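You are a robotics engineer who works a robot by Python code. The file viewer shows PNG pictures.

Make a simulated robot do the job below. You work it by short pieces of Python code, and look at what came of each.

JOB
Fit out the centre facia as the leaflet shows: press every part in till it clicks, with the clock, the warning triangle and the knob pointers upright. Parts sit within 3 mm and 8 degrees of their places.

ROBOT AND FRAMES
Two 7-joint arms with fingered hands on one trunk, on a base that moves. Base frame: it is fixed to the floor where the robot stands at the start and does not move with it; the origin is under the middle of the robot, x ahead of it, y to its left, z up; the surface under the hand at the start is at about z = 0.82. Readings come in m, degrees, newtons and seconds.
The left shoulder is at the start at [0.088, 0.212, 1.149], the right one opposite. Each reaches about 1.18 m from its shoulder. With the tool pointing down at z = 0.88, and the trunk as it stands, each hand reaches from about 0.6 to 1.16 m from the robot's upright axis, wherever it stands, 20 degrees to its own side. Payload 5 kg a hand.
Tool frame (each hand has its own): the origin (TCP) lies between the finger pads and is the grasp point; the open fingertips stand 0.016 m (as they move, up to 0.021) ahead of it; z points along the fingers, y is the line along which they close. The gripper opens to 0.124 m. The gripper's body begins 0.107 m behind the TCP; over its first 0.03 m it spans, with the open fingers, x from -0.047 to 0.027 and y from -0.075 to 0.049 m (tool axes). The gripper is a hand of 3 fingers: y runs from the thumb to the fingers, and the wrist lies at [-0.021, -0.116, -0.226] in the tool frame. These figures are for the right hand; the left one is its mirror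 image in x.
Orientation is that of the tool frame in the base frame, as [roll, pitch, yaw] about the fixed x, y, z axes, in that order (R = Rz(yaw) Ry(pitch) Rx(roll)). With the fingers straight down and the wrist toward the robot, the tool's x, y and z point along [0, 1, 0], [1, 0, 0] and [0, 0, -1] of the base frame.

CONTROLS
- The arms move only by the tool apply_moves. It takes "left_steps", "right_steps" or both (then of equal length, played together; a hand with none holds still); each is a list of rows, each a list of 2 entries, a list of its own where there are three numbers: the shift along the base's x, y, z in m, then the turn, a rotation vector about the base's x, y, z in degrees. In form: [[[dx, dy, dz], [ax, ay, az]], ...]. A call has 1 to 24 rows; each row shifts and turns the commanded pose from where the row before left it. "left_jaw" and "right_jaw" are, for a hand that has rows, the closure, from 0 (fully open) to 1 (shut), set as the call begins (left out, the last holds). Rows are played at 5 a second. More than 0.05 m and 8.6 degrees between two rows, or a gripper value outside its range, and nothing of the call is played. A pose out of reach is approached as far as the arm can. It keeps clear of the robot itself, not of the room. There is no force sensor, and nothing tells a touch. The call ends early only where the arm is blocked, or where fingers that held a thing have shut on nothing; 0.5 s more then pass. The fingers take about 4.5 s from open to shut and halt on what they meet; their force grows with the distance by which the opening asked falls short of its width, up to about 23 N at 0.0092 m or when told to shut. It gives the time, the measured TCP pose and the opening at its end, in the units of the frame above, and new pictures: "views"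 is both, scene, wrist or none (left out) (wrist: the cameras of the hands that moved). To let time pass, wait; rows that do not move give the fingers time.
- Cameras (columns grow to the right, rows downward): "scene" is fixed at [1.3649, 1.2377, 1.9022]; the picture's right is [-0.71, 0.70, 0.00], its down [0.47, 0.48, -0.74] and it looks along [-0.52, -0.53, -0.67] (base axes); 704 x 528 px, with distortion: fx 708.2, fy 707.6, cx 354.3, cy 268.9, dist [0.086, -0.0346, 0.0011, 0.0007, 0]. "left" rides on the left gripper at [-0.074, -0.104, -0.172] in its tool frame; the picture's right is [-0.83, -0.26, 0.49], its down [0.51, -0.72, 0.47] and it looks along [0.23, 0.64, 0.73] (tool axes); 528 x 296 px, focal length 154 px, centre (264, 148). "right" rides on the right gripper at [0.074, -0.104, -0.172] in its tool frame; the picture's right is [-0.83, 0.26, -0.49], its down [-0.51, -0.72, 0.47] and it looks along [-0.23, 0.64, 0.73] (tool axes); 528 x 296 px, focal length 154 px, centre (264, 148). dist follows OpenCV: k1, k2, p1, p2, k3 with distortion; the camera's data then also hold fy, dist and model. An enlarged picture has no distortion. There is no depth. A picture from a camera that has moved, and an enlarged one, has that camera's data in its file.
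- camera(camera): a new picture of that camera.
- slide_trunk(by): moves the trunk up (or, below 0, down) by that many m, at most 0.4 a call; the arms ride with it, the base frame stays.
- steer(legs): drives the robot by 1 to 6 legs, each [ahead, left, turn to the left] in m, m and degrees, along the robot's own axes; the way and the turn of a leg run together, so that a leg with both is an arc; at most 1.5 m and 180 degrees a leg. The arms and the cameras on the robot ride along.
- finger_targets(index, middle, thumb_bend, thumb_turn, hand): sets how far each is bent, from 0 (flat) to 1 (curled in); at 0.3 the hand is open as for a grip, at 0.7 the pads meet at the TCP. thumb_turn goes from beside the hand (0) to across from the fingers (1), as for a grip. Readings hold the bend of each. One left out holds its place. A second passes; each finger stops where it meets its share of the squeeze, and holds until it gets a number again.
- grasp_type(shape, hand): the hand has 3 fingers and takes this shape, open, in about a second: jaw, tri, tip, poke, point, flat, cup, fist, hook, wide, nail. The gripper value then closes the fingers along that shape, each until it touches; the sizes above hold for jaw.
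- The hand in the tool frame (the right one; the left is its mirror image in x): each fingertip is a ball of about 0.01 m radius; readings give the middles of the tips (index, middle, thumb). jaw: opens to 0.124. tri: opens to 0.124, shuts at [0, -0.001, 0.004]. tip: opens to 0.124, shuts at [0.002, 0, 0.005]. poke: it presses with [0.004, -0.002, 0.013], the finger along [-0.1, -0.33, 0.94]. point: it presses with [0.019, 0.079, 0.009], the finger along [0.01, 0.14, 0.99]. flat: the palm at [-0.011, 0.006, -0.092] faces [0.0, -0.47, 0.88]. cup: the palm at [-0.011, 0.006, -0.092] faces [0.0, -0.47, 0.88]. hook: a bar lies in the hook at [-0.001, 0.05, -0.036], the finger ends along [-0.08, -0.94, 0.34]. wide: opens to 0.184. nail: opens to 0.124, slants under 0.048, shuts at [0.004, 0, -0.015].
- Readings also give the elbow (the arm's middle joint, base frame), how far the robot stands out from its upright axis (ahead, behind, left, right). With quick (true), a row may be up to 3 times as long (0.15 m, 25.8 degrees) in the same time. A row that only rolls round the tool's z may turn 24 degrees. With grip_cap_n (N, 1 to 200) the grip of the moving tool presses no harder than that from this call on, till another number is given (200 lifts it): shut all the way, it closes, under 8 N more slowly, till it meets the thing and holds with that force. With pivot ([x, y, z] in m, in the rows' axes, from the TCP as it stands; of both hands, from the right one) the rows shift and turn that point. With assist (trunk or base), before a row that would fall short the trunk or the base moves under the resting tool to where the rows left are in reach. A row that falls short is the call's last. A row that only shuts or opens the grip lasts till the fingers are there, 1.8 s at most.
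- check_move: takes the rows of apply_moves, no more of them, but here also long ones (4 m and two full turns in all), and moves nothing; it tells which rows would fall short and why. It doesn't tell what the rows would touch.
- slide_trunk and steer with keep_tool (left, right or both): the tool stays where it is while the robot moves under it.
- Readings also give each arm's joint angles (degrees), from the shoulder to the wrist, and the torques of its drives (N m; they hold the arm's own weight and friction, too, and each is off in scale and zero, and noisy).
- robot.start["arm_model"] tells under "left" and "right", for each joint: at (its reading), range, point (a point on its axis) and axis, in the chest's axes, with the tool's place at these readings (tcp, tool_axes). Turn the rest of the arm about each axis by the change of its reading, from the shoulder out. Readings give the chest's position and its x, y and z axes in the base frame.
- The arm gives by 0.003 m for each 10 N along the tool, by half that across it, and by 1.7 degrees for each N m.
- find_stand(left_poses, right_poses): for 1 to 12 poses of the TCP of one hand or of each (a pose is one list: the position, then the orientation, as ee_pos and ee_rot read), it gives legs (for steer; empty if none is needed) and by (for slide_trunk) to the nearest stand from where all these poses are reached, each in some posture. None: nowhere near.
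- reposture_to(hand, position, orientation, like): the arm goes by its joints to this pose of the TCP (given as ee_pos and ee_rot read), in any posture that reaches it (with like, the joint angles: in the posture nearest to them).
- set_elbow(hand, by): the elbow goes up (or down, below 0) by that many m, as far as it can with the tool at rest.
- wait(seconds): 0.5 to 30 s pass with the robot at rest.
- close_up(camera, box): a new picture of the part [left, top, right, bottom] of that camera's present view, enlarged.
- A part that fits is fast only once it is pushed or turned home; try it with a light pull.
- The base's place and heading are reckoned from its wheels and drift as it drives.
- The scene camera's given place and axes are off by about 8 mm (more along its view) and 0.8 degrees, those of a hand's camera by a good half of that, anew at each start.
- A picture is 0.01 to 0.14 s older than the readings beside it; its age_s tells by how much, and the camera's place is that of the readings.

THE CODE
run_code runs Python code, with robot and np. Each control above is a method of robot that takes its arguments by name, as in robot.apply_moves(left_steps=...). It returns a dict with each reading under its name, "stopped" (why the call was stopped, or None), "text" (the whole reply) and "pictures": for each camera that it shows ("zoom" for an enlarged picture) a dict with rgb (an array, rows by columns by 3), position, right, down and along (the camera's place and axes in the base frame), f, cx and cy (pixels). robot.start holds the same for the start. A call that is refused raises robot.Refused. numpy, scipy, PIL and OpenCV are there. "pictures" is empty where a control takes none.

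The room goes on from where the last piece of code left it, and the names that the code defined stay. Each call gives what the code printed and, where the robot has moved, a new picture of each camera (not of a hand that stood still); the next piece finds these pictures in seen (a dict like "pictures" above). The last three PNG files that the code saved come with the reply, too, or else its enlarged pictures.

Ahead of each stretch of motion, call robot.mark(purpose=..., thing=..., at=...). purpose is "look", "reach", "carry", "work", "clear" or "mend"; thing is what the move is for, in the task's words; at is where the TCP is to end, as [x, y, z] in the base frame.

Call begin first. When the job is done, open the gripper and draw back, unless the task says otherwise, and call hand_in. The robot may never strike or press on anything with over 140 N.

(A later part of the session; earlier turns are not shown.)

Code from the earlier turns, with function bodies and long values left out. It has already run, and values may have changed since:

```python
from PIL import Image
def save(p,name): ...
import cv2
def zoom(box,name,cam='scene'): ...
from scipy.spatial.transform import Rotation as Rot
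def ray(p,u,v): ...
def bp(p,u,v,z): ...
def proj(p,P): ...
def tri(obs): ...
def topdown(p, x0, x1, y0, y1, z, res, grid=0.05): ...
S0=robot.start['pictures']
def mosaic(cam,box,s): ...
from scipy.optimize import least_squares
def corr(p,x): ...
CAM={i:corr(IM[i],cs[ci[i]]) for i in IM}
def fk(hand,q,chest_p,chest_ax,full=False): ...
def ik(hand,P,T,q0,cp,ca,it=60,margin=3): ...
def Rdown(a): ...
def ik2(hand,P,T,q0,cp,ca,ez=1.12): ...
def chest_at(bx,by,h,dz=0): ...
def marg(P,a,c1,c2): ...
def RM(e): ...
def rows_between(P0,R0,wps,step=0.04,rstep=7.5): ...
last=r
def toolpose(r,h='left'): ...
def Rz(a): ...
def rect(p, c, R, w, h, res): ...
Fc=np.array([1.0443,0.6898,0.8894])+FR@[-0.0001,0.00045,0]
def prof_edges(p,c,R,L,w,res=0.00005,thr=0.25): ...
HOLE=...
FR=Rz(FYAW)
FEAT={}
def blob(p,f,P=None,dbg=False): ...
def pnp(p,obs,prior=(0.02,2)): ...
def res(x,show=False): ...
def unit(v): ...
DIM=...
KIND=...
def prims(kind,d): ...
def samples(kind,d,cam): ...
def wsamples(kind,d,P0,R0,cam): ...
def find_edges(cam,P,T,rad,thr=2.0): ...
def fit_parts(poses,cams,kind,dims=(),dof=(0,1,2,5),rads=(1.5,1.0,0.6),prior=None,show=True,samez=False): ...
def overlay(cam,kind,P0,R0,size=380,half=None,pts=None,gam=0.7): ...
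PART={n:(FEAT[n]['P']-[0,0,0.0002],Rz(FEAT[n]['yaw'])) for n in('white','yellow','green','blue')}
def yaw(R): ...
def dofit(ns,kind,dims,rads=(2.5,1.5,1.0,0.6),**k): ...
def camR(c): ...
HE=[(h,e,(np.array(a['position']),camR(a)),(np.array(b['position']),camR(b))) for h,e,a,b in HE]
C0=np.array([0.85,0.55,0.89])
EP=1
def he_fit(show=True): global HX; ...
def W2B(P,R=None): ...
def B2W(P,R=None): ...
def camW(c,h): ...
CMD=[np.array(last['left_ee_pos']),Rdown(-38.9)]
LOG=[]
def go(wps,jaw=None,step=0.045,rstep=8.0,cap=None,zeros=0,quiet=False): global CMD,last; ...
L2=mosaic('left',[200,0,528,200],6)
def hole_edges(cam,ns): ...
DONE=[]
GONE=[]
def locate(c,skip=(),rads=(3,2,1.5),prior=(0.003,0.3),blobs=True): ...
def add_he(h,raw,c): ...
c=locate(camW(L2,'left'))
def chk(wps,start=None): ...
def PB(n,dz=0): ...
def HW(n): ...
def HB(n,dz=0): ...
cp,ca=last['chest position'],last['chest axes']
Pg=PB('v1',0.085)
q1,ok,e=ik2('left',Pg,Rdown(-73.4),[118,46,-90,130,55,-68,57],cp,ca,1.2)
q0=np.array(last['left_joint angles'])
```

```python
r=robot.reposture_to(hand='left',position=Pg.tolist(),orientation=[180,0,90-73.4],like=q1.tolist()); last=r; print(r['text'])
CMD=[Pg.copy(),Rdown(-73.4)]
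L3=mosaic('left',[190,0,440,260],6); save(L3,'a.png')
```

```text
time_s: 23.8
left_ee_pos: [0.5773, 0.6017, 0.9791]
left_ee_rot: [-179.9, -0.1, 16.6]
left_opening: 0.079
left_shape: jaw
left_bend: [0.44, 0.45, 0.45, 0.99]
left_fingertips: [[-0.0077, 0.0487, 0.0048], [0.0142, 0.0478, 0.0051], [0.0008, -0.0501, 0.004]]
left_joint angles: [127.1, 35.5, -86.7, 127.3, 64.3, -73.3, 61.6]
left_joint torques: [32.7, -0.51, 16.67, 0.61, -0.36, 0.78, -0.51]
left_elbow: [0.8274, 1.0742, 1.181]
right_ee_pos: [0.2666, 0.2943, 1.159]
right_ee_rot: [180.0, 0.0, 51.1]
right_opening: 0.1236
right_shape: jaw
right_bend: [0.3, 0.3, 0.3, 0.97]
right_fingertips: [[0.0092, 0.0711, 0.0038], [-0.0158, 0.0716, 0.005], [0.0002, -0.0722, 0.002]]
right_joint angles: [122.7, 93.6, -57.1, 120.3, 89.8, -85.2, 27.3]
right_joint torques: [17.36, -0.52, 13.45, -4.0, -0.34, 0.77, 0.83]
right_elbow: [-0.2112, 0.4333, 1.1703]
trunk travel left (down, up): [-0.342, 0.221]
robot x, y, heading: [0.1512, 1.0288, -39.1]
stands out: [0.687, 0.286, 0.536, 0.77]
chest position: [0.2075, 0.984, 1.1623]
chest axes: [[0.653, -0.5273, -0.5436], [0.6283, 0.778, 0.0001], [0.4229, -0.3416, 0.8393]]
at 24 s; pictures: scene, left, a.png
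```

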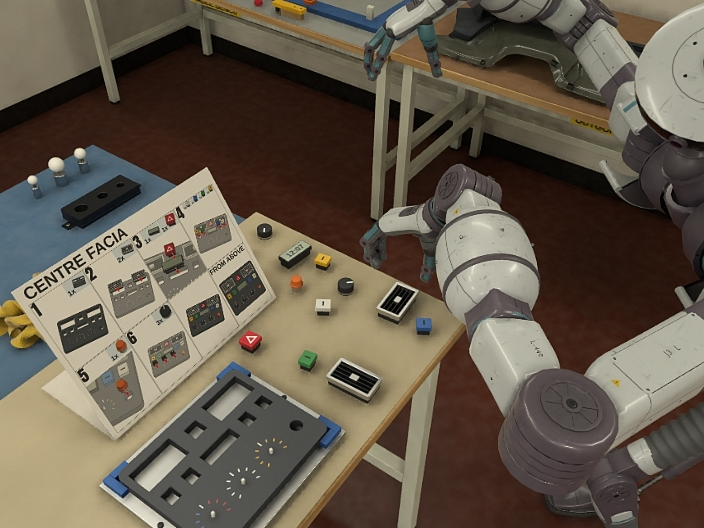

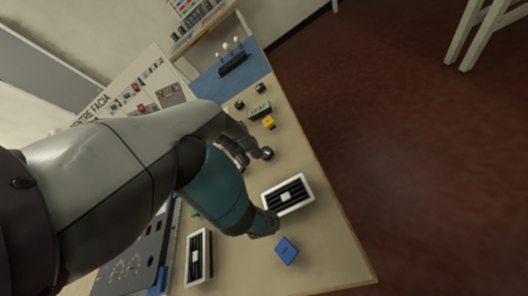

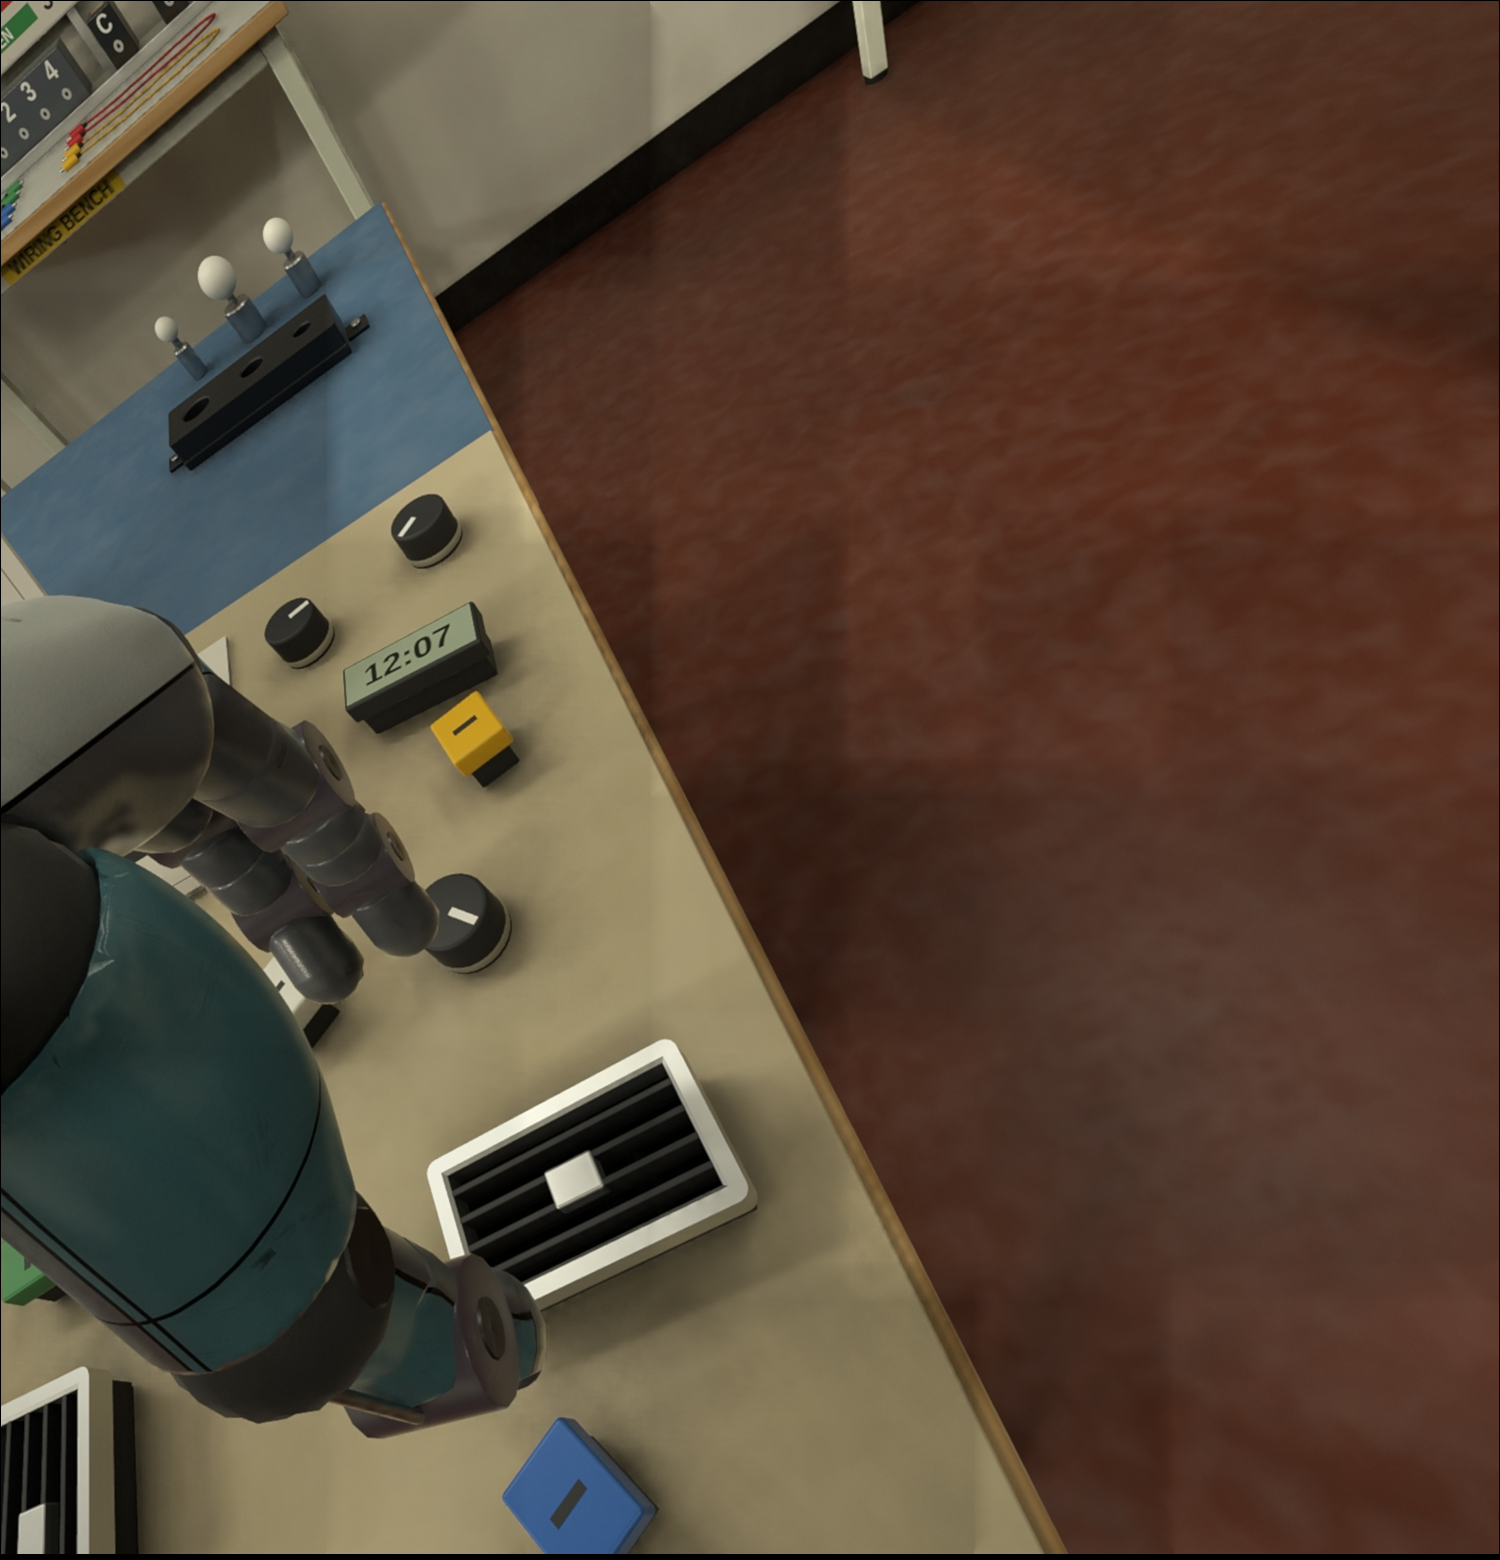

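```python
def tipsW(r=None):
    r=r or last; P,R=toolpose(r); return np.array([B2W(P+R@np.array(t)) for t in r['left_fingertips']])
def scene(box):
    m=mosaic('scene',box,6); m.update({k:CAM['SA'][k] for k in('position','right','down','along')}); return m
def boxaround(cam,P,hw,hh=None):
    hh=hh or hw
    if cam=='scene': c=dict(S0['scene']); c.update({k:CAM['SA'][k] for k in('position','right','down','along')}); W,H=704,528; hw=max(hw,59);hh=max(hh,44)
    else: c=camW(robot.camera(camera=cam)['pictures'][cam],cam); W,H=528,296; hw=max(hw,44);hh=max(hh,25)
    u,v=proj(c,P); l=int(np.clip(u-hw,0,W-2*hw));t=int(np.clip(v-hh,0,H-2*hh)); return [l,t,l+2*hw,t+2*hh]
def handmask(c):
    k=c['f']/153.8; T=lambda p:np.round((np.array(p,float)-[264,148])*k+[c['cx'],c['cy']]).astype(np.int32)
    m=np.zeros(c['rgb'].shape[:2],np.uint8)
    cv2.fillPoly(m,[T([(0,146),(20,148),(60,122),(130,114),(200,97),(215,100),(226,112),(226,130),(215,143),(178,192),(150,228),(60,290),(50,296),(0,296)])],1)
    tp=np.round(proj(c,tipsW())).astype(int)
    for base,t,w in(((224,122),tp[0],17),((216,140),tp[1],17)): cv2.line(m,tuple(map(int,T(base))),tuple(map(int,t)),1,int(w*k))
    cv2.line(m,tuple(map(int,T((224,120)))),tuple(map(int,T((224,120))*0.35+0.65*(tp[0]+[20,-20]))),1,int(19*k))
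    b=T((197,165)); cv2.line(m,tuple(map(int,b)),tuple(map(int,tp[2])),1,int(22*k))
    e=b*0.45+tp[2]*0.55+np.array([-8,12])*k; cv2.line(m,tuple(map(int,b)),tuple(map(int,e)),1,int(54*k)); cv2.line(m,tuple(map(int,e)),tuple(map(int,tp[2]+np.array([-6,3])*k)),1,int(32*k))
    c['mask']=m>0; return c
def crop(c,P,half,size=380,gam=0.75,circ=None):
    ce=proj(c,P); hf=half*c['f']/((P-c['position'])@c['along']); k=size/2/hf
    im=cv2.warpAffine(c['rgb'],np.array([[k,0,size/2-k*ce[0]],[0,k,size/2-k*ce[1]]]),(size,size),flags=cv2.INTER_CUBIC); im=(255*(im/255.)**gam).astype(np.uint8)
    for X in ([] if circ is None else circ):
        v=unit(X-c['position']);a=unit(np.cross(v,[0,0,1.]));b=np.cross(v,a);th=np.linspace(0,2*np.pi,24)[:,None]
        for q in (proj(c,X+0.01*(a*np.cos(th)+b*np.sin(th)))-ce)*k+size/2: cv2.circle(im,(int(q[0]*16),int(q[1]*16)),16,(255,255,0),-1,cv2.LINE_AA,4)
    return im
c=locate(handmask(camW(L3,'left'))); add_he('left',L3,c); he_fit()
tw=tipsW(); Sx=scene(boxaround('scene',tw.mean(0),59)); Rx=mosaic('right',boxaround('right',tw.mean(0),66,50),6); Rx=camW(Rx,'right'); Lx=camW(L3,'left')
Image.fromarray(np.hstack([crop(cc,tw[1:].mean(0),hf,560,circ=tw) for cc,hf in((Sx,0.08),(Lx,0.08),(Rx,0.14))])).save('a.png')
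print(chk([(PB('v1'),Rdown(-74)),(HB('v1',.02),Rdown(-79)),(PB('v2'),Rdown(-75)),(HB('v2',.02),Rdown(11)),(PB('clock'),Rdown(-85)),(PB('kB'),Rdown(-15))]))
```

```text
locate: blobs 4 edges 572 / 584 med 0.21 shift mm [ 0.2 -0.6 -0.1] deg [ 0.17 -0.04 -0.04]
{'left': [-2.14, -1.69, 0.46, 0.27, 0.33, -0.09], 'right': [-6.54, -3.57, 1.46, 0.22, 0.08, 0.08], 'z': 7.01, 'tilt': [-0.02, 0.04], 's': -14.43, 'ep': [[-2.72, 1.3, 0.14], [13.78, 32.78, 1.01]]}
[[-0.17  0.02 -0.52 -0.02  0.01 -0.01]
 [ 0.17 -0.02 -0.32  0.01  0.02 -0.01]
 [ 0.08  0.27 -0.06 -0.08 -0.03  0.04]
 [-0.02  0.16  0.27 -0.03 -0.02  0.01]
 [-0.11 -0.39  0.9  -0.02 -0.   -0.01]
 [ 0.05 -0.09  0.02  0.13 -0.02 -0.03]]
sd [2.73 1.49 1.93 2.08 0.09]
(11, 'every row is in reach')
at 24 s; pictures: scene, a.png
```

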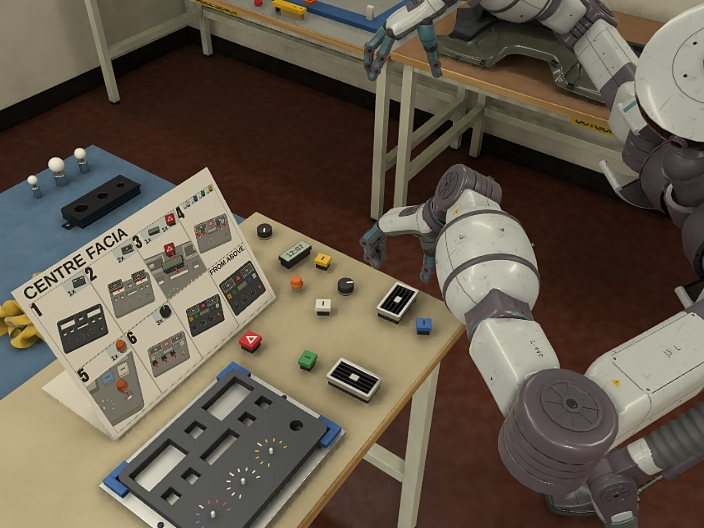

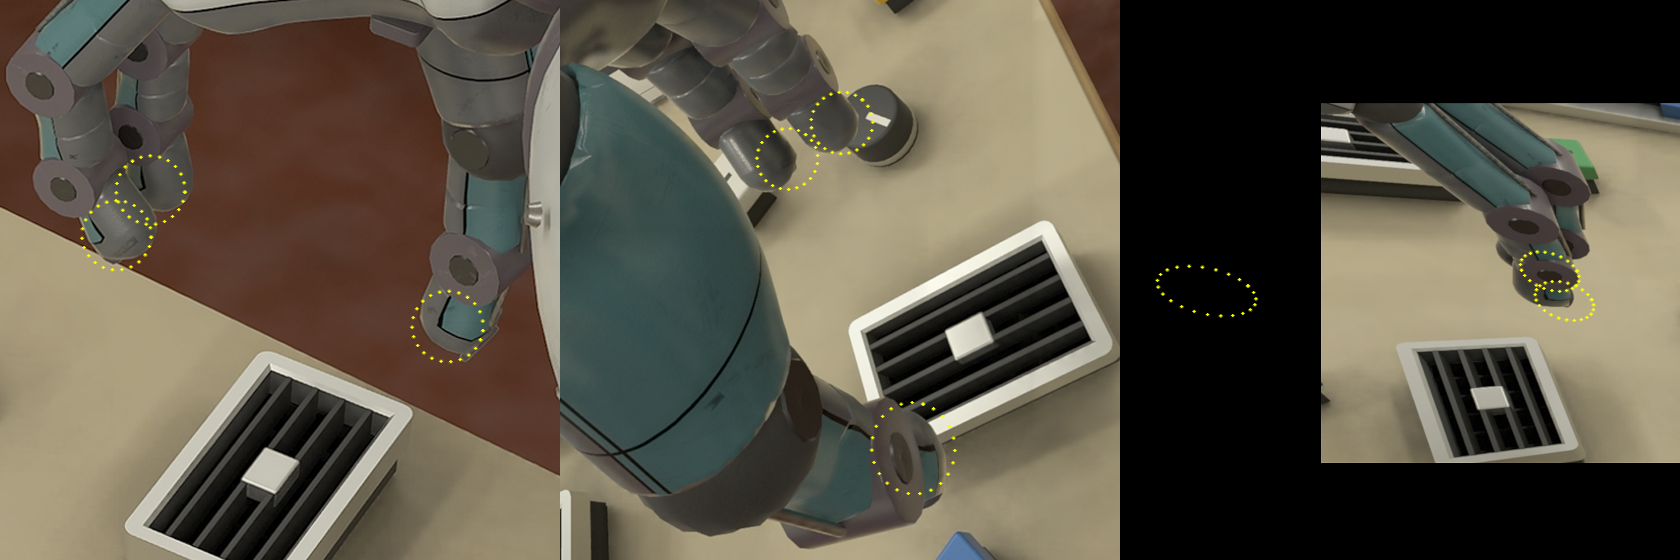

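```python
def uncrop(c,P,half,size,q):
    ce=proj(c,P); hf=half*c['f']/((P-c['position'])@c['along']); k=size/2/hf; return ce+(np.array(q)-size/2)/k
Pc=tw[1:].mean(0); Pt,Rt=toolpose(last)
for nm,a,b,t in zip(('index','middle','thumb'),((160,178),(119,228),(457,322)),((268,121),(206,160),(342,457)),last['left_fingertips']):
    X,e=tri([(Sx,*uncrop(Sx,Pc,0.08,560,a)),(c,*uncrop(Lx,Pc,0.08,560,b))]); tt=Rt.T@(W2B(X)-Pt); print(nm,(tt*1e3).round(1),((tt-t)*1e3).round(1),e)
Rraw=mosaic('right',[0,0,240,140],6); Rc=locate(camW(Rraw,'right'),skip=('v2','green','white'))
Image.fromarray(np.vstack([np.hstack([crop(cc,tw[:2].mean(0),0.032,500,circ=tw,gam=0.6) for cc in(Sx,c,Rc)]),np.hstack([crop(cc,tw[2],0.032,500,circ=tw,gam=0.6) for cc in(Sx,c,Rc)])])).save('a.png')
```

```text
index [-6.2 45.2 -2.6] [ 1.5 -3.5 -7.4] [0.0001, 0.0001]
middle [18.1 45.2 -1.9] [ 3.9 -2.6 -7. ] [0.0002, 0.0002]
thumb [  2.3 -53.1  -0.5] [ 1.5 -3.  -4.5] [0.0004, 0.0004]
locate: blobs 5 edges 660 / 671 med 0.24 shift mm [ 0.9 -0.6 -0.5] deg [-0.11 -0.01  0.  ]
at 24 s; pictures: a.png
```

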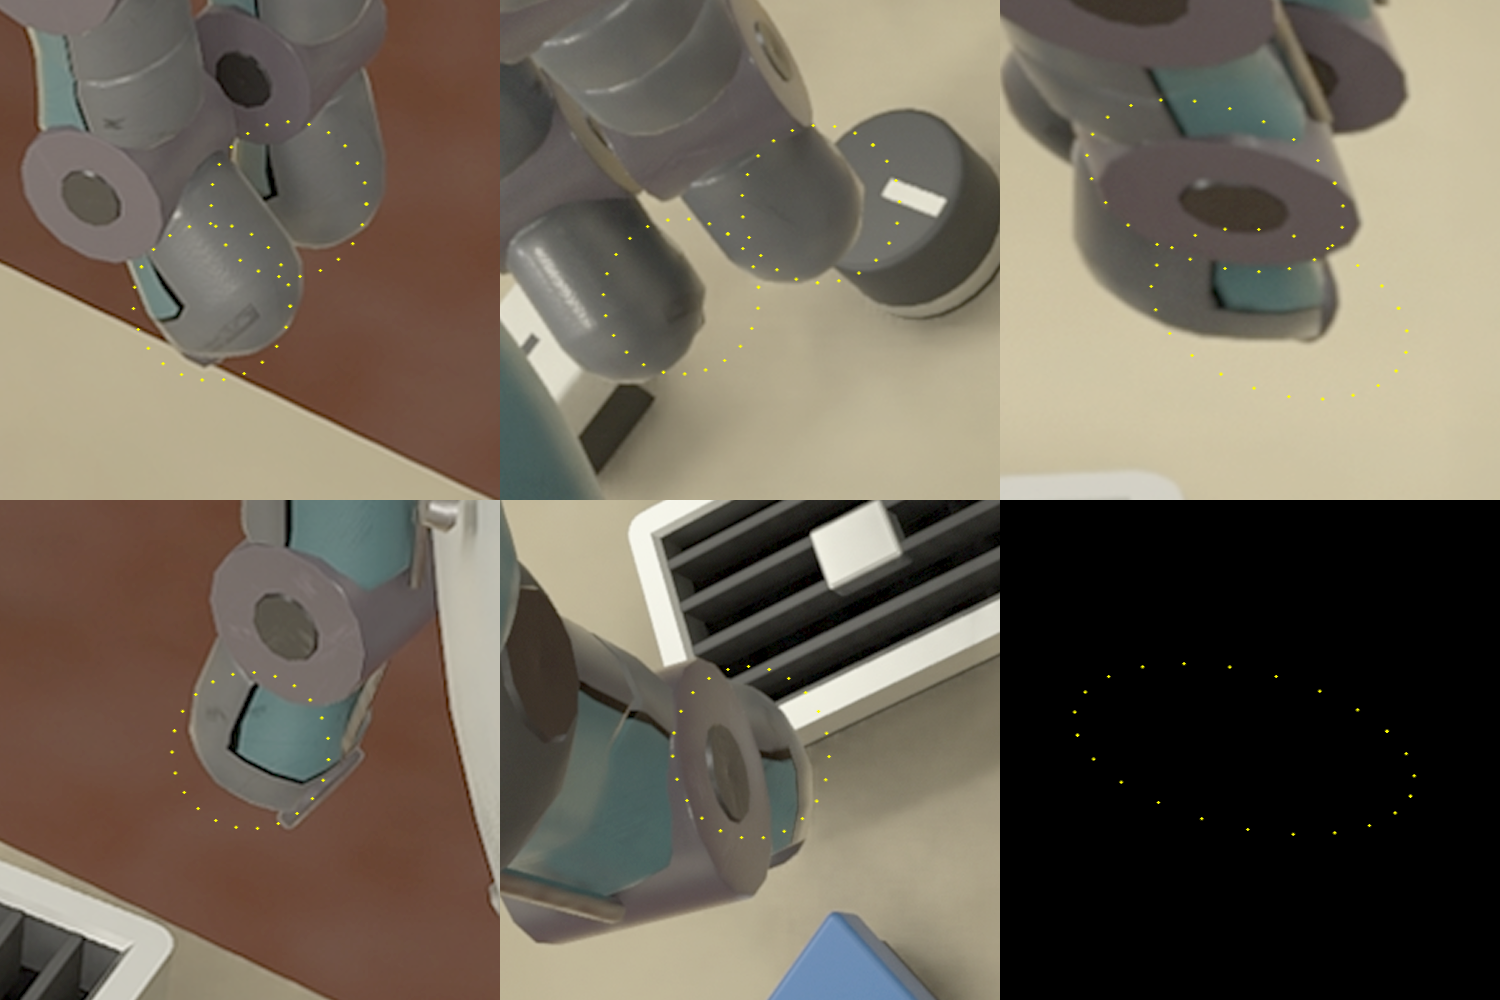

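```python
Qt=Rt.T@camR(L3)
TIPC=[HX['left'][:3]+Qt.T@np.array([-2.3,3.0,5.5]),np.array([1.,1.,1.])]
def he_fit(show=True):
    global HX
    ne=EP+1
    def un(x): return dict(left=x[:6],right=x[6:12],z=x[12],tilt=x[13:15],s=x[15],ep=x[16:].reshape(ne,3))
    def f(x,sep=False):
        u=un(x);r=[]
        for h,e,(q,Q),(p,R) in HE:
            Rw=Rot.from_rotvec(np.radians([*u['tilt'],u['ep'][e,2]])).as_matrix(); t=np.array([*u['ep'][e,:2],u['z']])*1e-3
            pb=C0+t+(1+u['s']*1e-3)*Rw@(p-C0); Rb=Rw@R
            q2=q+Q@u[h][:3]*1e-3; Q2=Q@Rot.from_rotvec(np.radians(u[h][3:])).as_matrix()
            r.append(np.r_[(pb-q2)*1e3,np.degrees(Rot.from_matrix(Rb@Q2.T).as_rotvec())])
        if sep: return np.array(r)
        return np.r_[(np.array(r)/[.5,.5,.5,.08,.08,.08]).ravel(),x[:12]/np.tile([4,4,6,.4,.4,.4],2),x[13:15]/0.1,x[15]/12,(x[:3]-TIPC[0])/TIPC[1]]
    s=least_squares(f,np.zeros(16+3*ne),loss='soft_l1'); HX=un(s.x)
    if show: print({k:np.round(v,2).tolist() for k,v in HX.items()}); print(f(s.x,True)[-int(show):].round(2))
he_fit(6)
def grip_pose(n,rel,depth=0.005,xoff=0.002):
    """rel: heading of tool y relative to the part's x axis"""
    P,R=W2B(*PART[n]); T=Rdown(yaw(R)+rel); return P+[0,0,-depth]-T@[xoff,-0.0005,0.0047],T
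Pg,Tg=grip_pose('v1',-90); print(Pg,yaw(Tg)-90)
go([(Pg+[0,0,0.03],Tg),(Pg,Tg,0.015)])
def views(P=None,right=False,lbox=(200,110,360,250),hw=59):
    P=tipsW().mean(0) if P is None else P
    raw=mosaic('left',list(lbox),6); V={'L':handmask(camW(raw,'left')),'S':scene(boxaround('scene',P,hw))}; V['L']['raw']=raw
    if right: V['R']=camW(mosaic('right',boxaround('right',P,66,45),6),'right')
    return V
V=views(right=True); tw=tipsW()
Image.fromarray(np.hstack([crop(V[k],PART['v1'][0],hf,560,circ=tw) for k,hf in(('S',0.075),('L',0.075),('R',0.11))])).save('a.png')
```

```text
{'left': [1.06, -1.69, 5.51, 0.32, 0.4, -0.02], 'right': [-6.81, -0.73, 6.39, 0.15, 0.14, 0.15], 'z': 1.4, 'tilt': [-0.02, 0.06], 's': -13.52, 'ep': [[-0.37, -1.25, 0.01], [13.51, 29.35, 0.92]]}
[[-0.49 -0.09 -0.38 -0.01  0.02 -0.04]
 [ 0.49  0.09 -0.39  0.02  0.02 -0.03]
 [-0.03  0.14 -0.09 -0.07 -0.03  0.05]
 [-0.36  0.19  0.31 -0.03 -0.01  0.03]
 [ 0.01 -0.33  0.87 -0.03 -0.01  0.  ]
 [ 0.39 -0.03 -0.    0.12 -0.02 -0.02]]
[0.57604778 0.59829004 0.88848589] -73.46378359840716
t 25.0 pos [0.5764 0.5996 0.8887] err mm [0.4 1.3 0.2] rot err [ 0.29  0.09 -0.04] open 0.0791 
  q [119.9, 35.1, -91.8, 127.2, 53.3, -70.3, 63.8] elbow [0.8273, 1.0691, 1.127] 
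  tips [[-0.0077, 0.0487, 0.0048], [0.0153, 0.0492, 0.0039], [0.0008, -0.0501, 0.004]] bend [0.44, 0.45, 0.45, 0.99] []
at 25 s; pictures: scene, left, a.png
```

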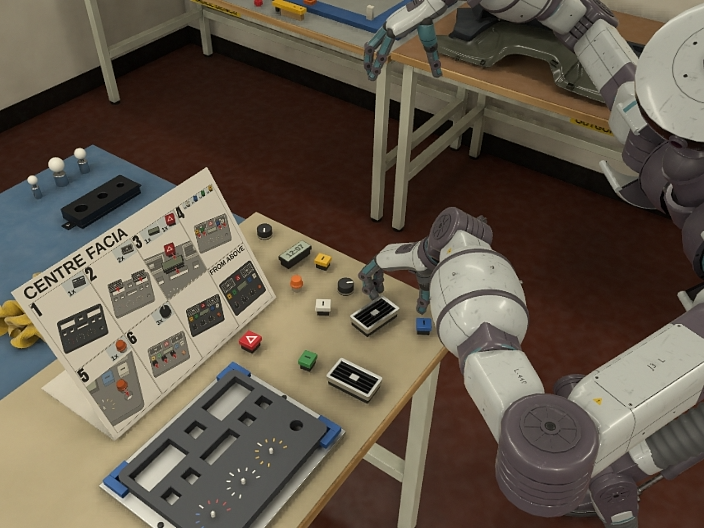

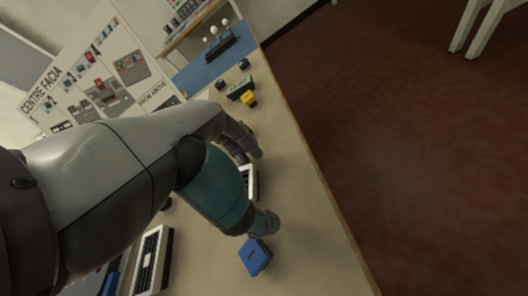

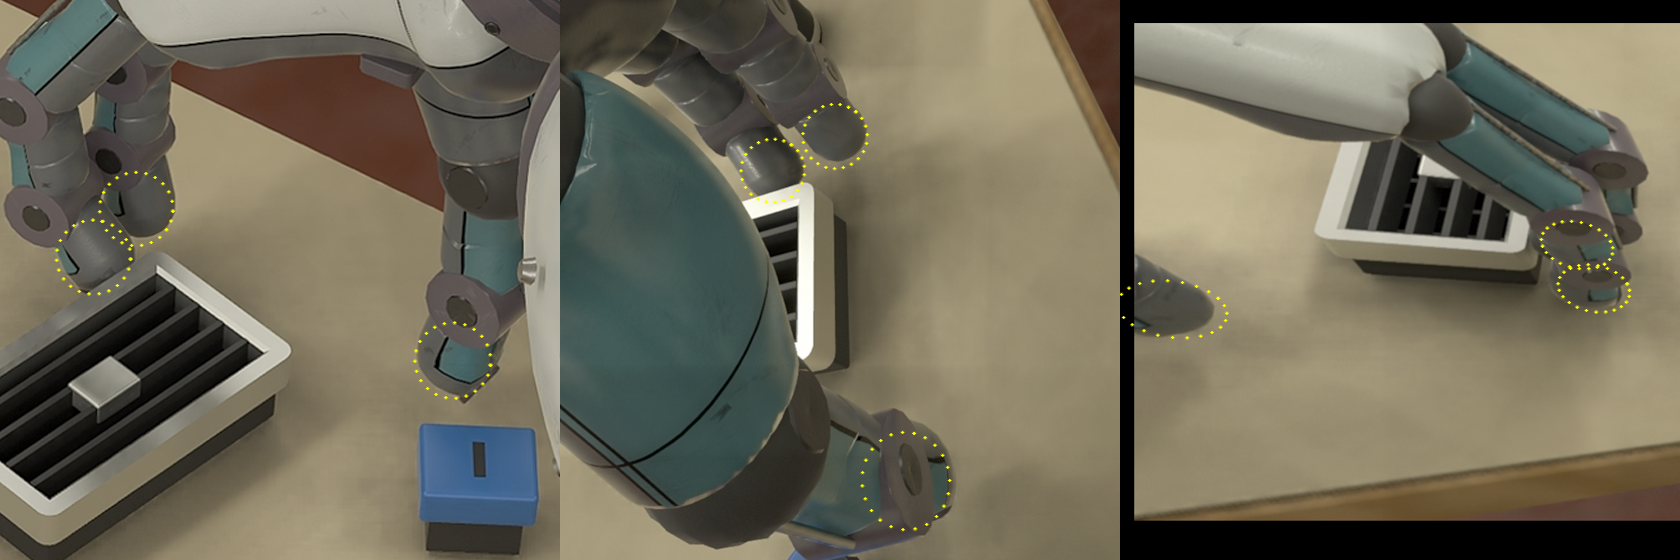

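```python
SAll=scene([225,200,480,420])
g=bp(SAll,*((np.array([375,314])-[225,200])*6),0.887); print(g)
def refit(n,cams,P=None,R=None,dof=(0,1,5),rads=(3,2,1,0.6),prior=None,store=True):
    P0,R0=PART[n]; ps,_,M=fit_parts({n:(P0 if P is None else P,R0 if R is None else R)},cams,KIND[n],dof=dof,rads=rads,prior=prior)
    P,R=ps[n]; print(n,P.round(4),round(yaw(R),1),'moved mm',((P-P0)*1e3).round(1),'deg',np.degrees(Rot.from_matrix(R@R0.T).as_rotvec()).round(1))
    if store: PART[n]=(P,R)
    return P,R
a_=bp(V['S'],*uncrop(V['S'],PART['v1'][0],0.075,560,(293,350)),0.887); b_=bp(V['S'],*uncrop(V['S'],PART['v1'][0],0.075,560,(47,518)),0.887); g=bp(V['S'],*uncrop(V['S'],PART['v1'][0],0.075,560,(104,381)),0.887)
y_=np.degrees(np.arctan2(*(b_-a_)[1::-1])); print(g,y_)
refit('v1',{'S':SAll},g,Rz(y_))
for n in PART:
    if n not in('v1','kC'): refit(n,{'S':SAll},store=False,rads=(1.5,0.6))
print('tips in vent frame',((tipsW()-PART['v1'][0])@PART['v1'][1]*1e3).round(1),'blue',((PART['blue'][0]-PART['v1'][0])@PART['v1'][1]*1e3).round(1),'white',((PART['white'][0]-PART['v1'][0])@PART['v1'][1]*1e3).round(1),'kA',((PART['kA'][0]-PART['v1'][0])@PART['v1'][1]*1e3).round(1))
Image.fromarray(overlay(SAll,'vent',*PART['v1'],size=500)).save('a.png')
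```

```text
[0.62521651 0.57278616 0.887     ]
[0.62197758 0.56882336 0.887     ] -1.34175767067118
v1/S 110/110 0.12; sd [0.02 0.02 0.04]
v1 [0.6216 0.5685 0.887 ] -1.3 moved mm [60.8 -6.4 -0.1] deg [  0.    0.  -16.9]
white/S 78/84 0.21; sd [0.03 0.03 0.14]
white [0.6804 0.4795 0.8871] 44.1 moved mm [-0.  0.  0.] deg [0. 0. 0.]
yellow/S 91/92 0.16; sd [0.03 0.03 0.17]
yellow [0.5872 0.3768 0.887 ] 22.0 moved mm [0.1 0.  0. ] deg [ 0.   0.  -0.1]
green/S 90/90 0.13; sd [0.02 0.02 0.11]
green [0.7977 0.5645 0.887 ] 110.2 moved mm [-0. -0.  0.] deg [0.  0.  0.1]
blue/S 79/82 0.14; sd [0.03 0.03 0.13]
blue [0.5715 0.6553 0.8871] 43.0 moved mm [-0.  0.  0.] deg [ 0.   0.  -0.2]
tri/S 76/76 0.14; sd [0.02 0.02 0.12]
tri [0.8461 0.4532 0.887 ] 15.0 moved mm [-0.  -0.1  0. ] deg [0.  0.  0.1]
clock/S 117/117 0.10; sd [0.02 0.02 0.05]
clock [0.615  0.3171 0.8871] 4.9 moved mm [-0.  0.  0.] deg [ 0.  0. -0.]
v2/S 108/108 0.14; sd [0.02 0.02 0.03]
v2 [0.7669 0.6583 0.887 ] 104.2 moved mm [-0. -0.  0.] deg [0. 0. 0.]
kA/S 73/73 0.11; sd [0.03 0.03 0.37]
kA [0.6016 0.4636 0.8829] -125.0 moved mm [-0.   0.1  0. ] deg [0.  0.  1.6]
kB/S 72/72 0.15; sd [0.03 0.03 0.53]
kB [0.6107 0.2046 0.883 ] 139.2 moved mm [-0.  -0.1  0. ] deg [0.  0.  0.3]
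light/S 87/88 0.19; sd [ 0.02  0.03 49.89]
light [0.6751 0.3907 0.8931] -0.0 moved mm [-0.  0.  0.] deg [ 0.  0. -0.]
tips in vent frame [[-55.5 -44.2  -5.2]
 [-33.1 -37.9  -4.2]
 [-76.4  54.1  -3.8]] blue [-52.   85.7   0.1] white [ 60.9 -87.6   0.1] kA [ -17.6 -105.3   -4.1]
at 25 s; pictures: a.png
```

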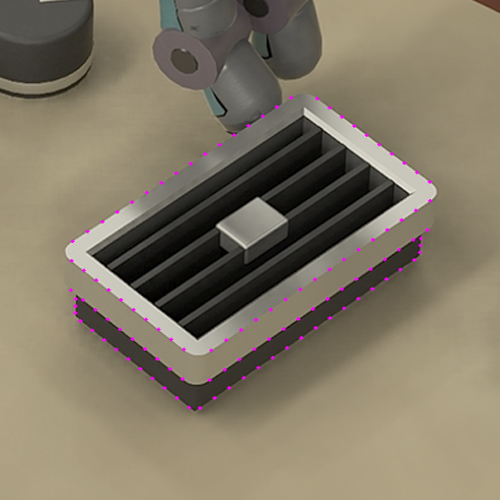

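```python
Pg,Tg=grip_pose('v1',-90)
robot.mark(purpose='mend',thing='air vent',at=Pg.tolist())
def mixR(A,B,t): return Rot.from_rotvec(Rot.from_matrix(B@A.T).as_rotvec()*t).as_matrix()@A
P0,T0=CMD
go([(P0+[0,-0.002,0.018],mixR(T0,Tg,0.1)),(P0*0.3+Pg*0.7+[0,0,0.018],mixR(T0,Tg,0.85),0.025),(Pg,Tg,0.015)])
V=views(PART['v1'][0]); tw=tipsW()
refit('v1',{'S':V['S']})
def intool(P,R):
    Pt,Rt=toolpose(last); Pb,Rb=W2B(P,R); return Rt.T@(Pb-Pt),Rt.T@Rb
print((intool(*PART['v1'])[0]*1e3).round(1))
Image.fromarray(np.hstack([overlay(V[k],'vent',*PART['v1'],size=500) for k in 'SL'])).save('a.png')
```

```text
t 26.5 pos [0.6368 0.5923 0.8881] err mm [ 0.9 -1.2 -0.3] rot err [-0.   -0.1   0.08] open 0.0791 
  q [120.3, 40.4, -91.9, 119.2, 66.9, -55.7, 33.7] elbow [0.8314, 1.1179, 1.1304] 
  tips [[-0.0077, 0.0487, 0.0048], [0.0153, 0.0492, 0.0039], [0.0008, -0.0501, 0.004]] bend [0.44, 0.45, 0.45, 0.99] []
v1/S 18/27 0.52; sd [0.07 0.06 0.12]
v1 [0.6206 0.5695 0.887 ] -1.5 moved mm [-1.  1.  0.] deg [ 0.   0.  -0.2]
[ 0.1 -2.7 -0.6]
at 26 s; pictures: scene, left, a.png
```

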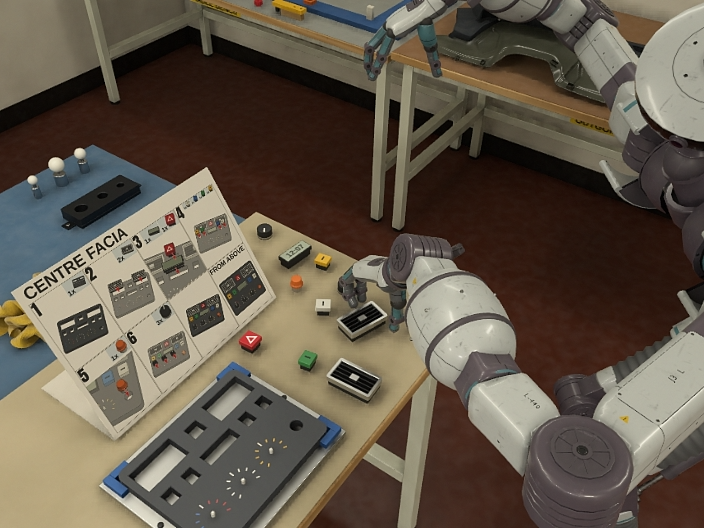

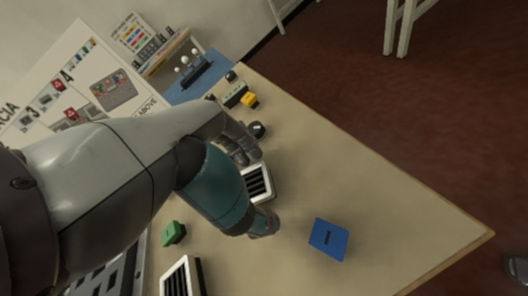

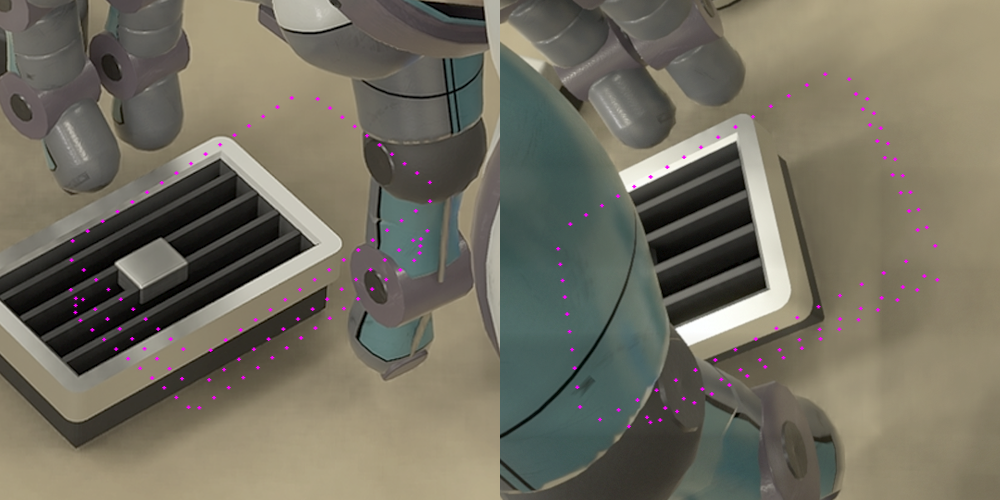

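```python
P0,R0=PART['v1']
def search(n,cams,cands):
    best=None
    for P,R in cands:
        sc=0
        for c in cams.values():
            Pp,T,Vv,ID=wsamples(KIND[n],DIM[KIND[n]],P,R,c)
            if 'grad' not in c:
                g=cv2.GaussianBlur(c['rgb'].astype(np.float32),(0,0),2.5); c['grad']=(cv2.Sobel(g,cv2.CV_32F,1,0),cv2.Sobel(g,cv2.CV_32F,0,1))
            uv=proj(c,Pp[Vv]); t=unit(proj(c,Pp[Vv]+T[Vv]*1e-4)-uv); h,w=c['rgb'].shape[:2]; i=np.clip(uv[:,1].round().astype(int),0,h-1);j=np.clip(uv[:,0].round().astype(int),0,w-1)
            e=np.sqrt(np.linalg.norm(c['grad'][0][i,j]*-t[:,1:2]+c['grad'][1][i,j]*t[:,0:1],axis=1))
            if 'mask' in c: e=e*~c['mask'][i,j]
            sc+=e.sum()
        if best is None or sc>best[0]: best=(sc,P,R)
    return best[1:]
P,R=search('v1',{'S':V['S']},[(P0+[dx,dy,0],Rz(a)) for dx in np.arange(0.015,0.045,0.002) for dy in np.arange(-0.012,0.012,0.002) for a in range(-12,8,2)])
refit('v1',{'S':V['S']},P,R); print((intool(*PART['v1'])[0]*1e3).round(1))
print('tips in vent frame',((tipsW()-PART['v1'][0])@PART['v1'][1]*1e3).round(1))
print(last['text'])
```

```text
v1/S 109/109 0.09; sd [0.02 0.02 0.04]
v1 [0.6505 0.5617 0.887 ] -6.8 moved mm [29.9 -7.9  0. ] deg [ 0.   0.  -5.3]
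[29.8  4.5 -0.5]
tips in vent frame [[-33.4 -48.4  -5.5]
 [-10.2 -46.6  -4.5]
 [-34.7  52.2  -4.6]]
time_s: 26.5
left_ee_pos: [0.6368, 0.5923, 0.8881]
left_ee_rot: [-180.0, -0.1, -0.3]
left_opening: 0.0791
left_shape: jaw
left_bend: [0.44, 0.45, 0.45, 0.99]
left_fingertips: [[-0.0077, 0.0487, 0.0048], [0.0153, 0.0492, 0.0039], [0.0008, -0.0501, 0.004]]
left_joint angles: [120.3, 40.4, -91.9, 119.2, 66.9, -55.7, 33.7]
left_joint torques: [35.1, 0.7, 17.96, 4.26, 0.08, 1.08, -0.52]
left_elbow: [0.8314, 1.1179, 1.1304]
right_ee_pos: [0.267, 0.2945, 1.1592]
right_ee_rot: [180.0, 0.0, 51.1]
right_opening: 0.1236
right_shape: jaw
right_bend: [0.3, 0.3, 0.3, 0.97]
right_fingertips: [[0.0092, 0.0711, 0.0038], [-0.0158, 0.0716, 0.005], [0.0002, -0.0722, 0.002]]
right_joint angles: [122.7, 93.7, -57.2, 120.3, 89.7, -85.1, 27.3]
right_joint torques: [18.07, -1.46, 13.67, -5.05, -0.41, 0.53, 0.88]
right_elbow: [-0.2136, 0.4358, 1.1721]
left joints allow a turn about the tool's z of: [200.0, -130.0]
trunk travel left (down, up): [-0.342, 0.221]
robot x, y, heading: [0.1512, 1.0289, -39.1]
stands out: [0.727, 0.286, 0.571, 0.77]
chest position: [0.2072, 0.9852, 1.1626]
chest axes: [[0.6532, -0.5276, -0.5431], [0.6283, 0.778, -0.0002], [0.4227, -0.3411, 0.8397]]
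at 26 s; pictures: none, as the robot has not moved
```

```python
Pg,Tg=grip_pose('v1',-90)
robot.mark(purpose='mend',thing='air vent',at=Pg.tolist())
go([(Pg,Tg,0.011)])
V=views(PART['v1'][0]); refit('v1',{'S':V['S']}); print((intool(*PART['v1'])[0]*1e3).round(1))
Image.fromarray(np.hstack([overlay(V[k],'vent',*PART['v1'],size=400) for k in 'SL'])).save('a.png')
```

```text
t 27.7 pos [0.6649 0.5873 0.8883] err mm [ 0.4 -0.1 -0. ] rot err [-0.01 -0.1  -0.17] open 0.0791 
  q [121.0, 41.3, -92.2, 114.6, 74.8, -52.2, 20.8] elbow [0.8315, 1.1232, 1.1363] 
  tips [[-0.0077, 0.0487, 0.0048], [0.0153, 0.0492, 0.0039], [0.0008, -0.0501, 0.004]] bend [0.44, 0.45, 0.45, 0.99] []
v1/S 87/89 0.09; sd [0.02 0.02 0.05]
v1 [0.6504 0.5617 0.887 ] -6.9 moved mm [-0.1  0.   0. ] deg [ 0.  0. -0.]
[ 1.5 -0.6 -0.3]
at 28 s; pictures: scene, left, a.png
```

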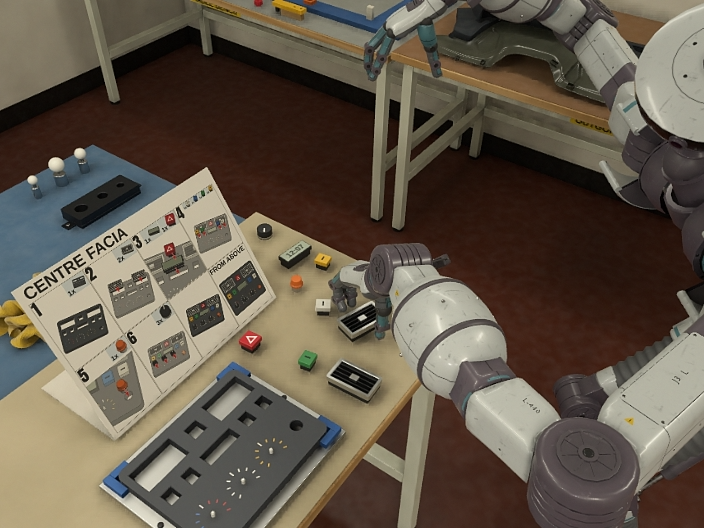

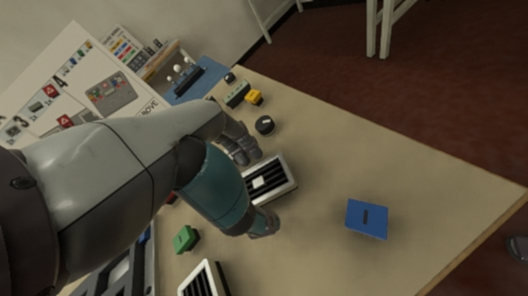

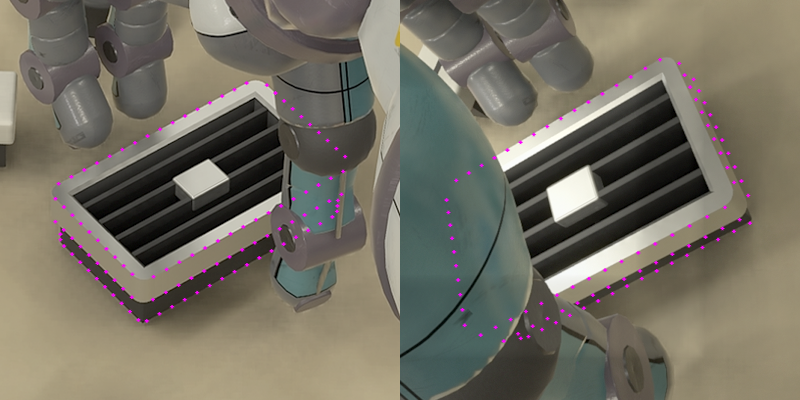

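```python
Lw=mosaic('left',[160,60,400,296],6); c=locate(handmask(camW(Lw,'left')),rads=(5,3,2,1.5)); add_he('left',Lw,c); he_fit()
robot.mark(purpose='reach',thing='air vent',at=Pg.tolist())
go([],jaw=1.0,cap=14,zeros=1)
V=views(PART['v1'][0]); refit('v1',V,dof=range(6),store=False)
Image.fromarray(np.hstack([overlay(V[k],'vent',*PART['v1'],size=500) for k in 'SL'])).save('a.png')
```

```text
locate: blobs 5 edges 610 / 630 med 0.27 shift mm [-0.5  0.8  0.2] deg [-0.06  0.11  0.01]
{'left': [1.39, -2.18, 5.56, 0.37, 0.39, -0.02], 'right': [-6.15, -0.4, 6.59, 0.17, 0.16, 0.17], 'z': 1.45, 'tilt': [-0.04, 0.03], 's': -13.18, 'ep': [[0.21, -2.06, -0.02], [13.48, 28.47, 0.9]]}
[[-0.14  0.27  0.13 -0.03  0.07  0.  ]]
t 29.7 pos [0.6649 0.5873 0.8879] err mm [ 0.4 -0.1 -0.4] rot err [-0.01 -0.1  -0.17] open 0.0451 
  q [121.0, 41.3, -92.2, 114.6, 74.7, -52.3, 20.8] elbow [0.8315, 1.1256, 1.1364] 
  tips [[-0.0077, 0.0302, 0.0051], [0.0158, 0.0318, 0.0044], [0.0007, -0.0359, 0.0043]] bend [0.56, 0.56, 0.55, 1.0] []
v1/L 28/29 0.23; v1/S 52/58 0.19; sd [0.02 0.04 0.05 0.11 0.09 0.06]
v1 [0.651  0.5617 0.8883] -6.0 moved mm [0.5 0.  1.3] deg [-0.3  0.3  0.9]
at 30 s; pictures: scene, left, a.png
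```

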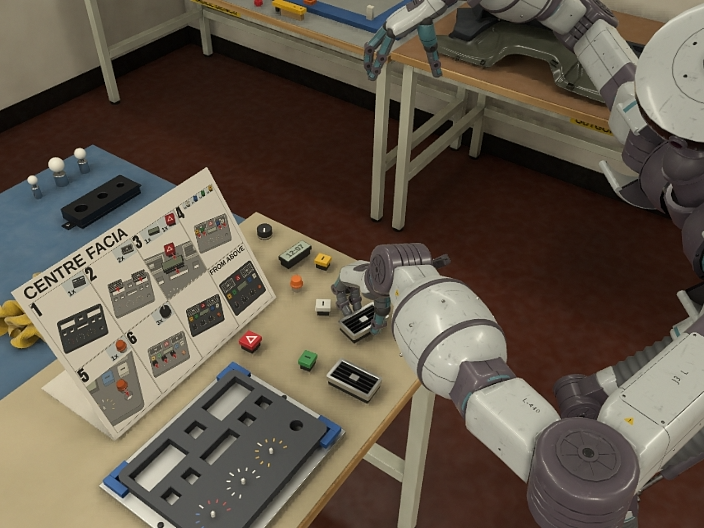

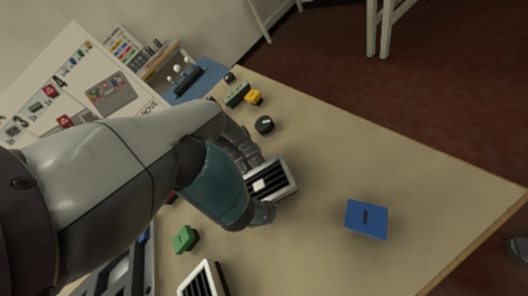

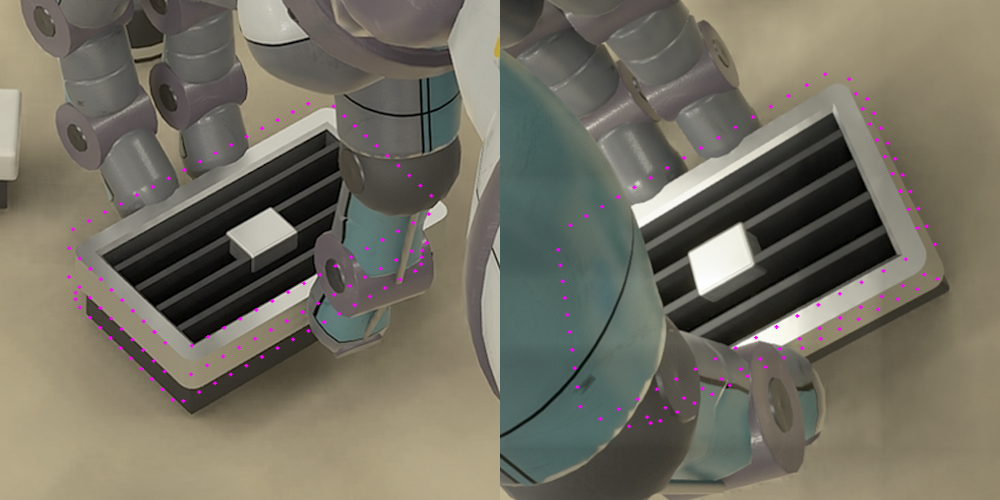

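```python
def track(n,V,P,R,span=0.006,st=0.0015,ang=(0,),dof=range(6),prior=(3,3,2,3,3,5),rads=(2,1.2,0.8,0.5)):
    g=np.arange(-span,span+1e-6,st)
    P1,R1=search(n,V,[(P+[dx,dy,0],Rz(a)@R) for dx in g for dy in g for a in ang])
    ps,_,M=fit_parts({n:(P1,R1)},V,KIND[n],dof=tuple(dof),rads=rads,prior=prior); P2,R2=ps[n]
    print(n,'at',P2.round(4),'yaw',round(yaw(R2),1),'tilt(u,v)',np.degrees(FR.T@R2[:,2])[:2].round(1),'vs guess mm',((P2-P)*1e3).round(1),'in tool',(intool(P2,R2)[0]*1e3).round(1))
    return P2,R2
def show(n,V,P,R,size=450,name='a.png'): Image.fromarray(np.hstack([overlay(c,KIND[n],P,R,size=size) for c in V.values()])).save(name)
V=views(PART['v1'][0],lbox=(160,60,400,296)); V['L']=locate(V['L'],skip=('v1',),rads=(5,3,2,1.5))
P,R=track('v1',V,*PART['v1'],ang=(-3,0,3)); show('v1',V,P,R); HELD=intool(P,R)
```

```text
locate: blobs 5 edges 551 / 569 med 0.26 shift mm [-0.4  0.2  0.4] deg [-0.02  0.09 -0.  ]
v1/L 40/40 0.10; v1/S 73/82 0.11; sd [0.02 0.03 0.04 0.05 0.07 0.04]
v1 at [0.6509 0.5662 0.8873] yaw -5.9 tilt(u,v) [ 0.2 -0.1] vs guess mm [0.5 4.6 0.3] in tool [ 1.5 -4.3 -1. ]
at 30 s; pictures: a.png
```

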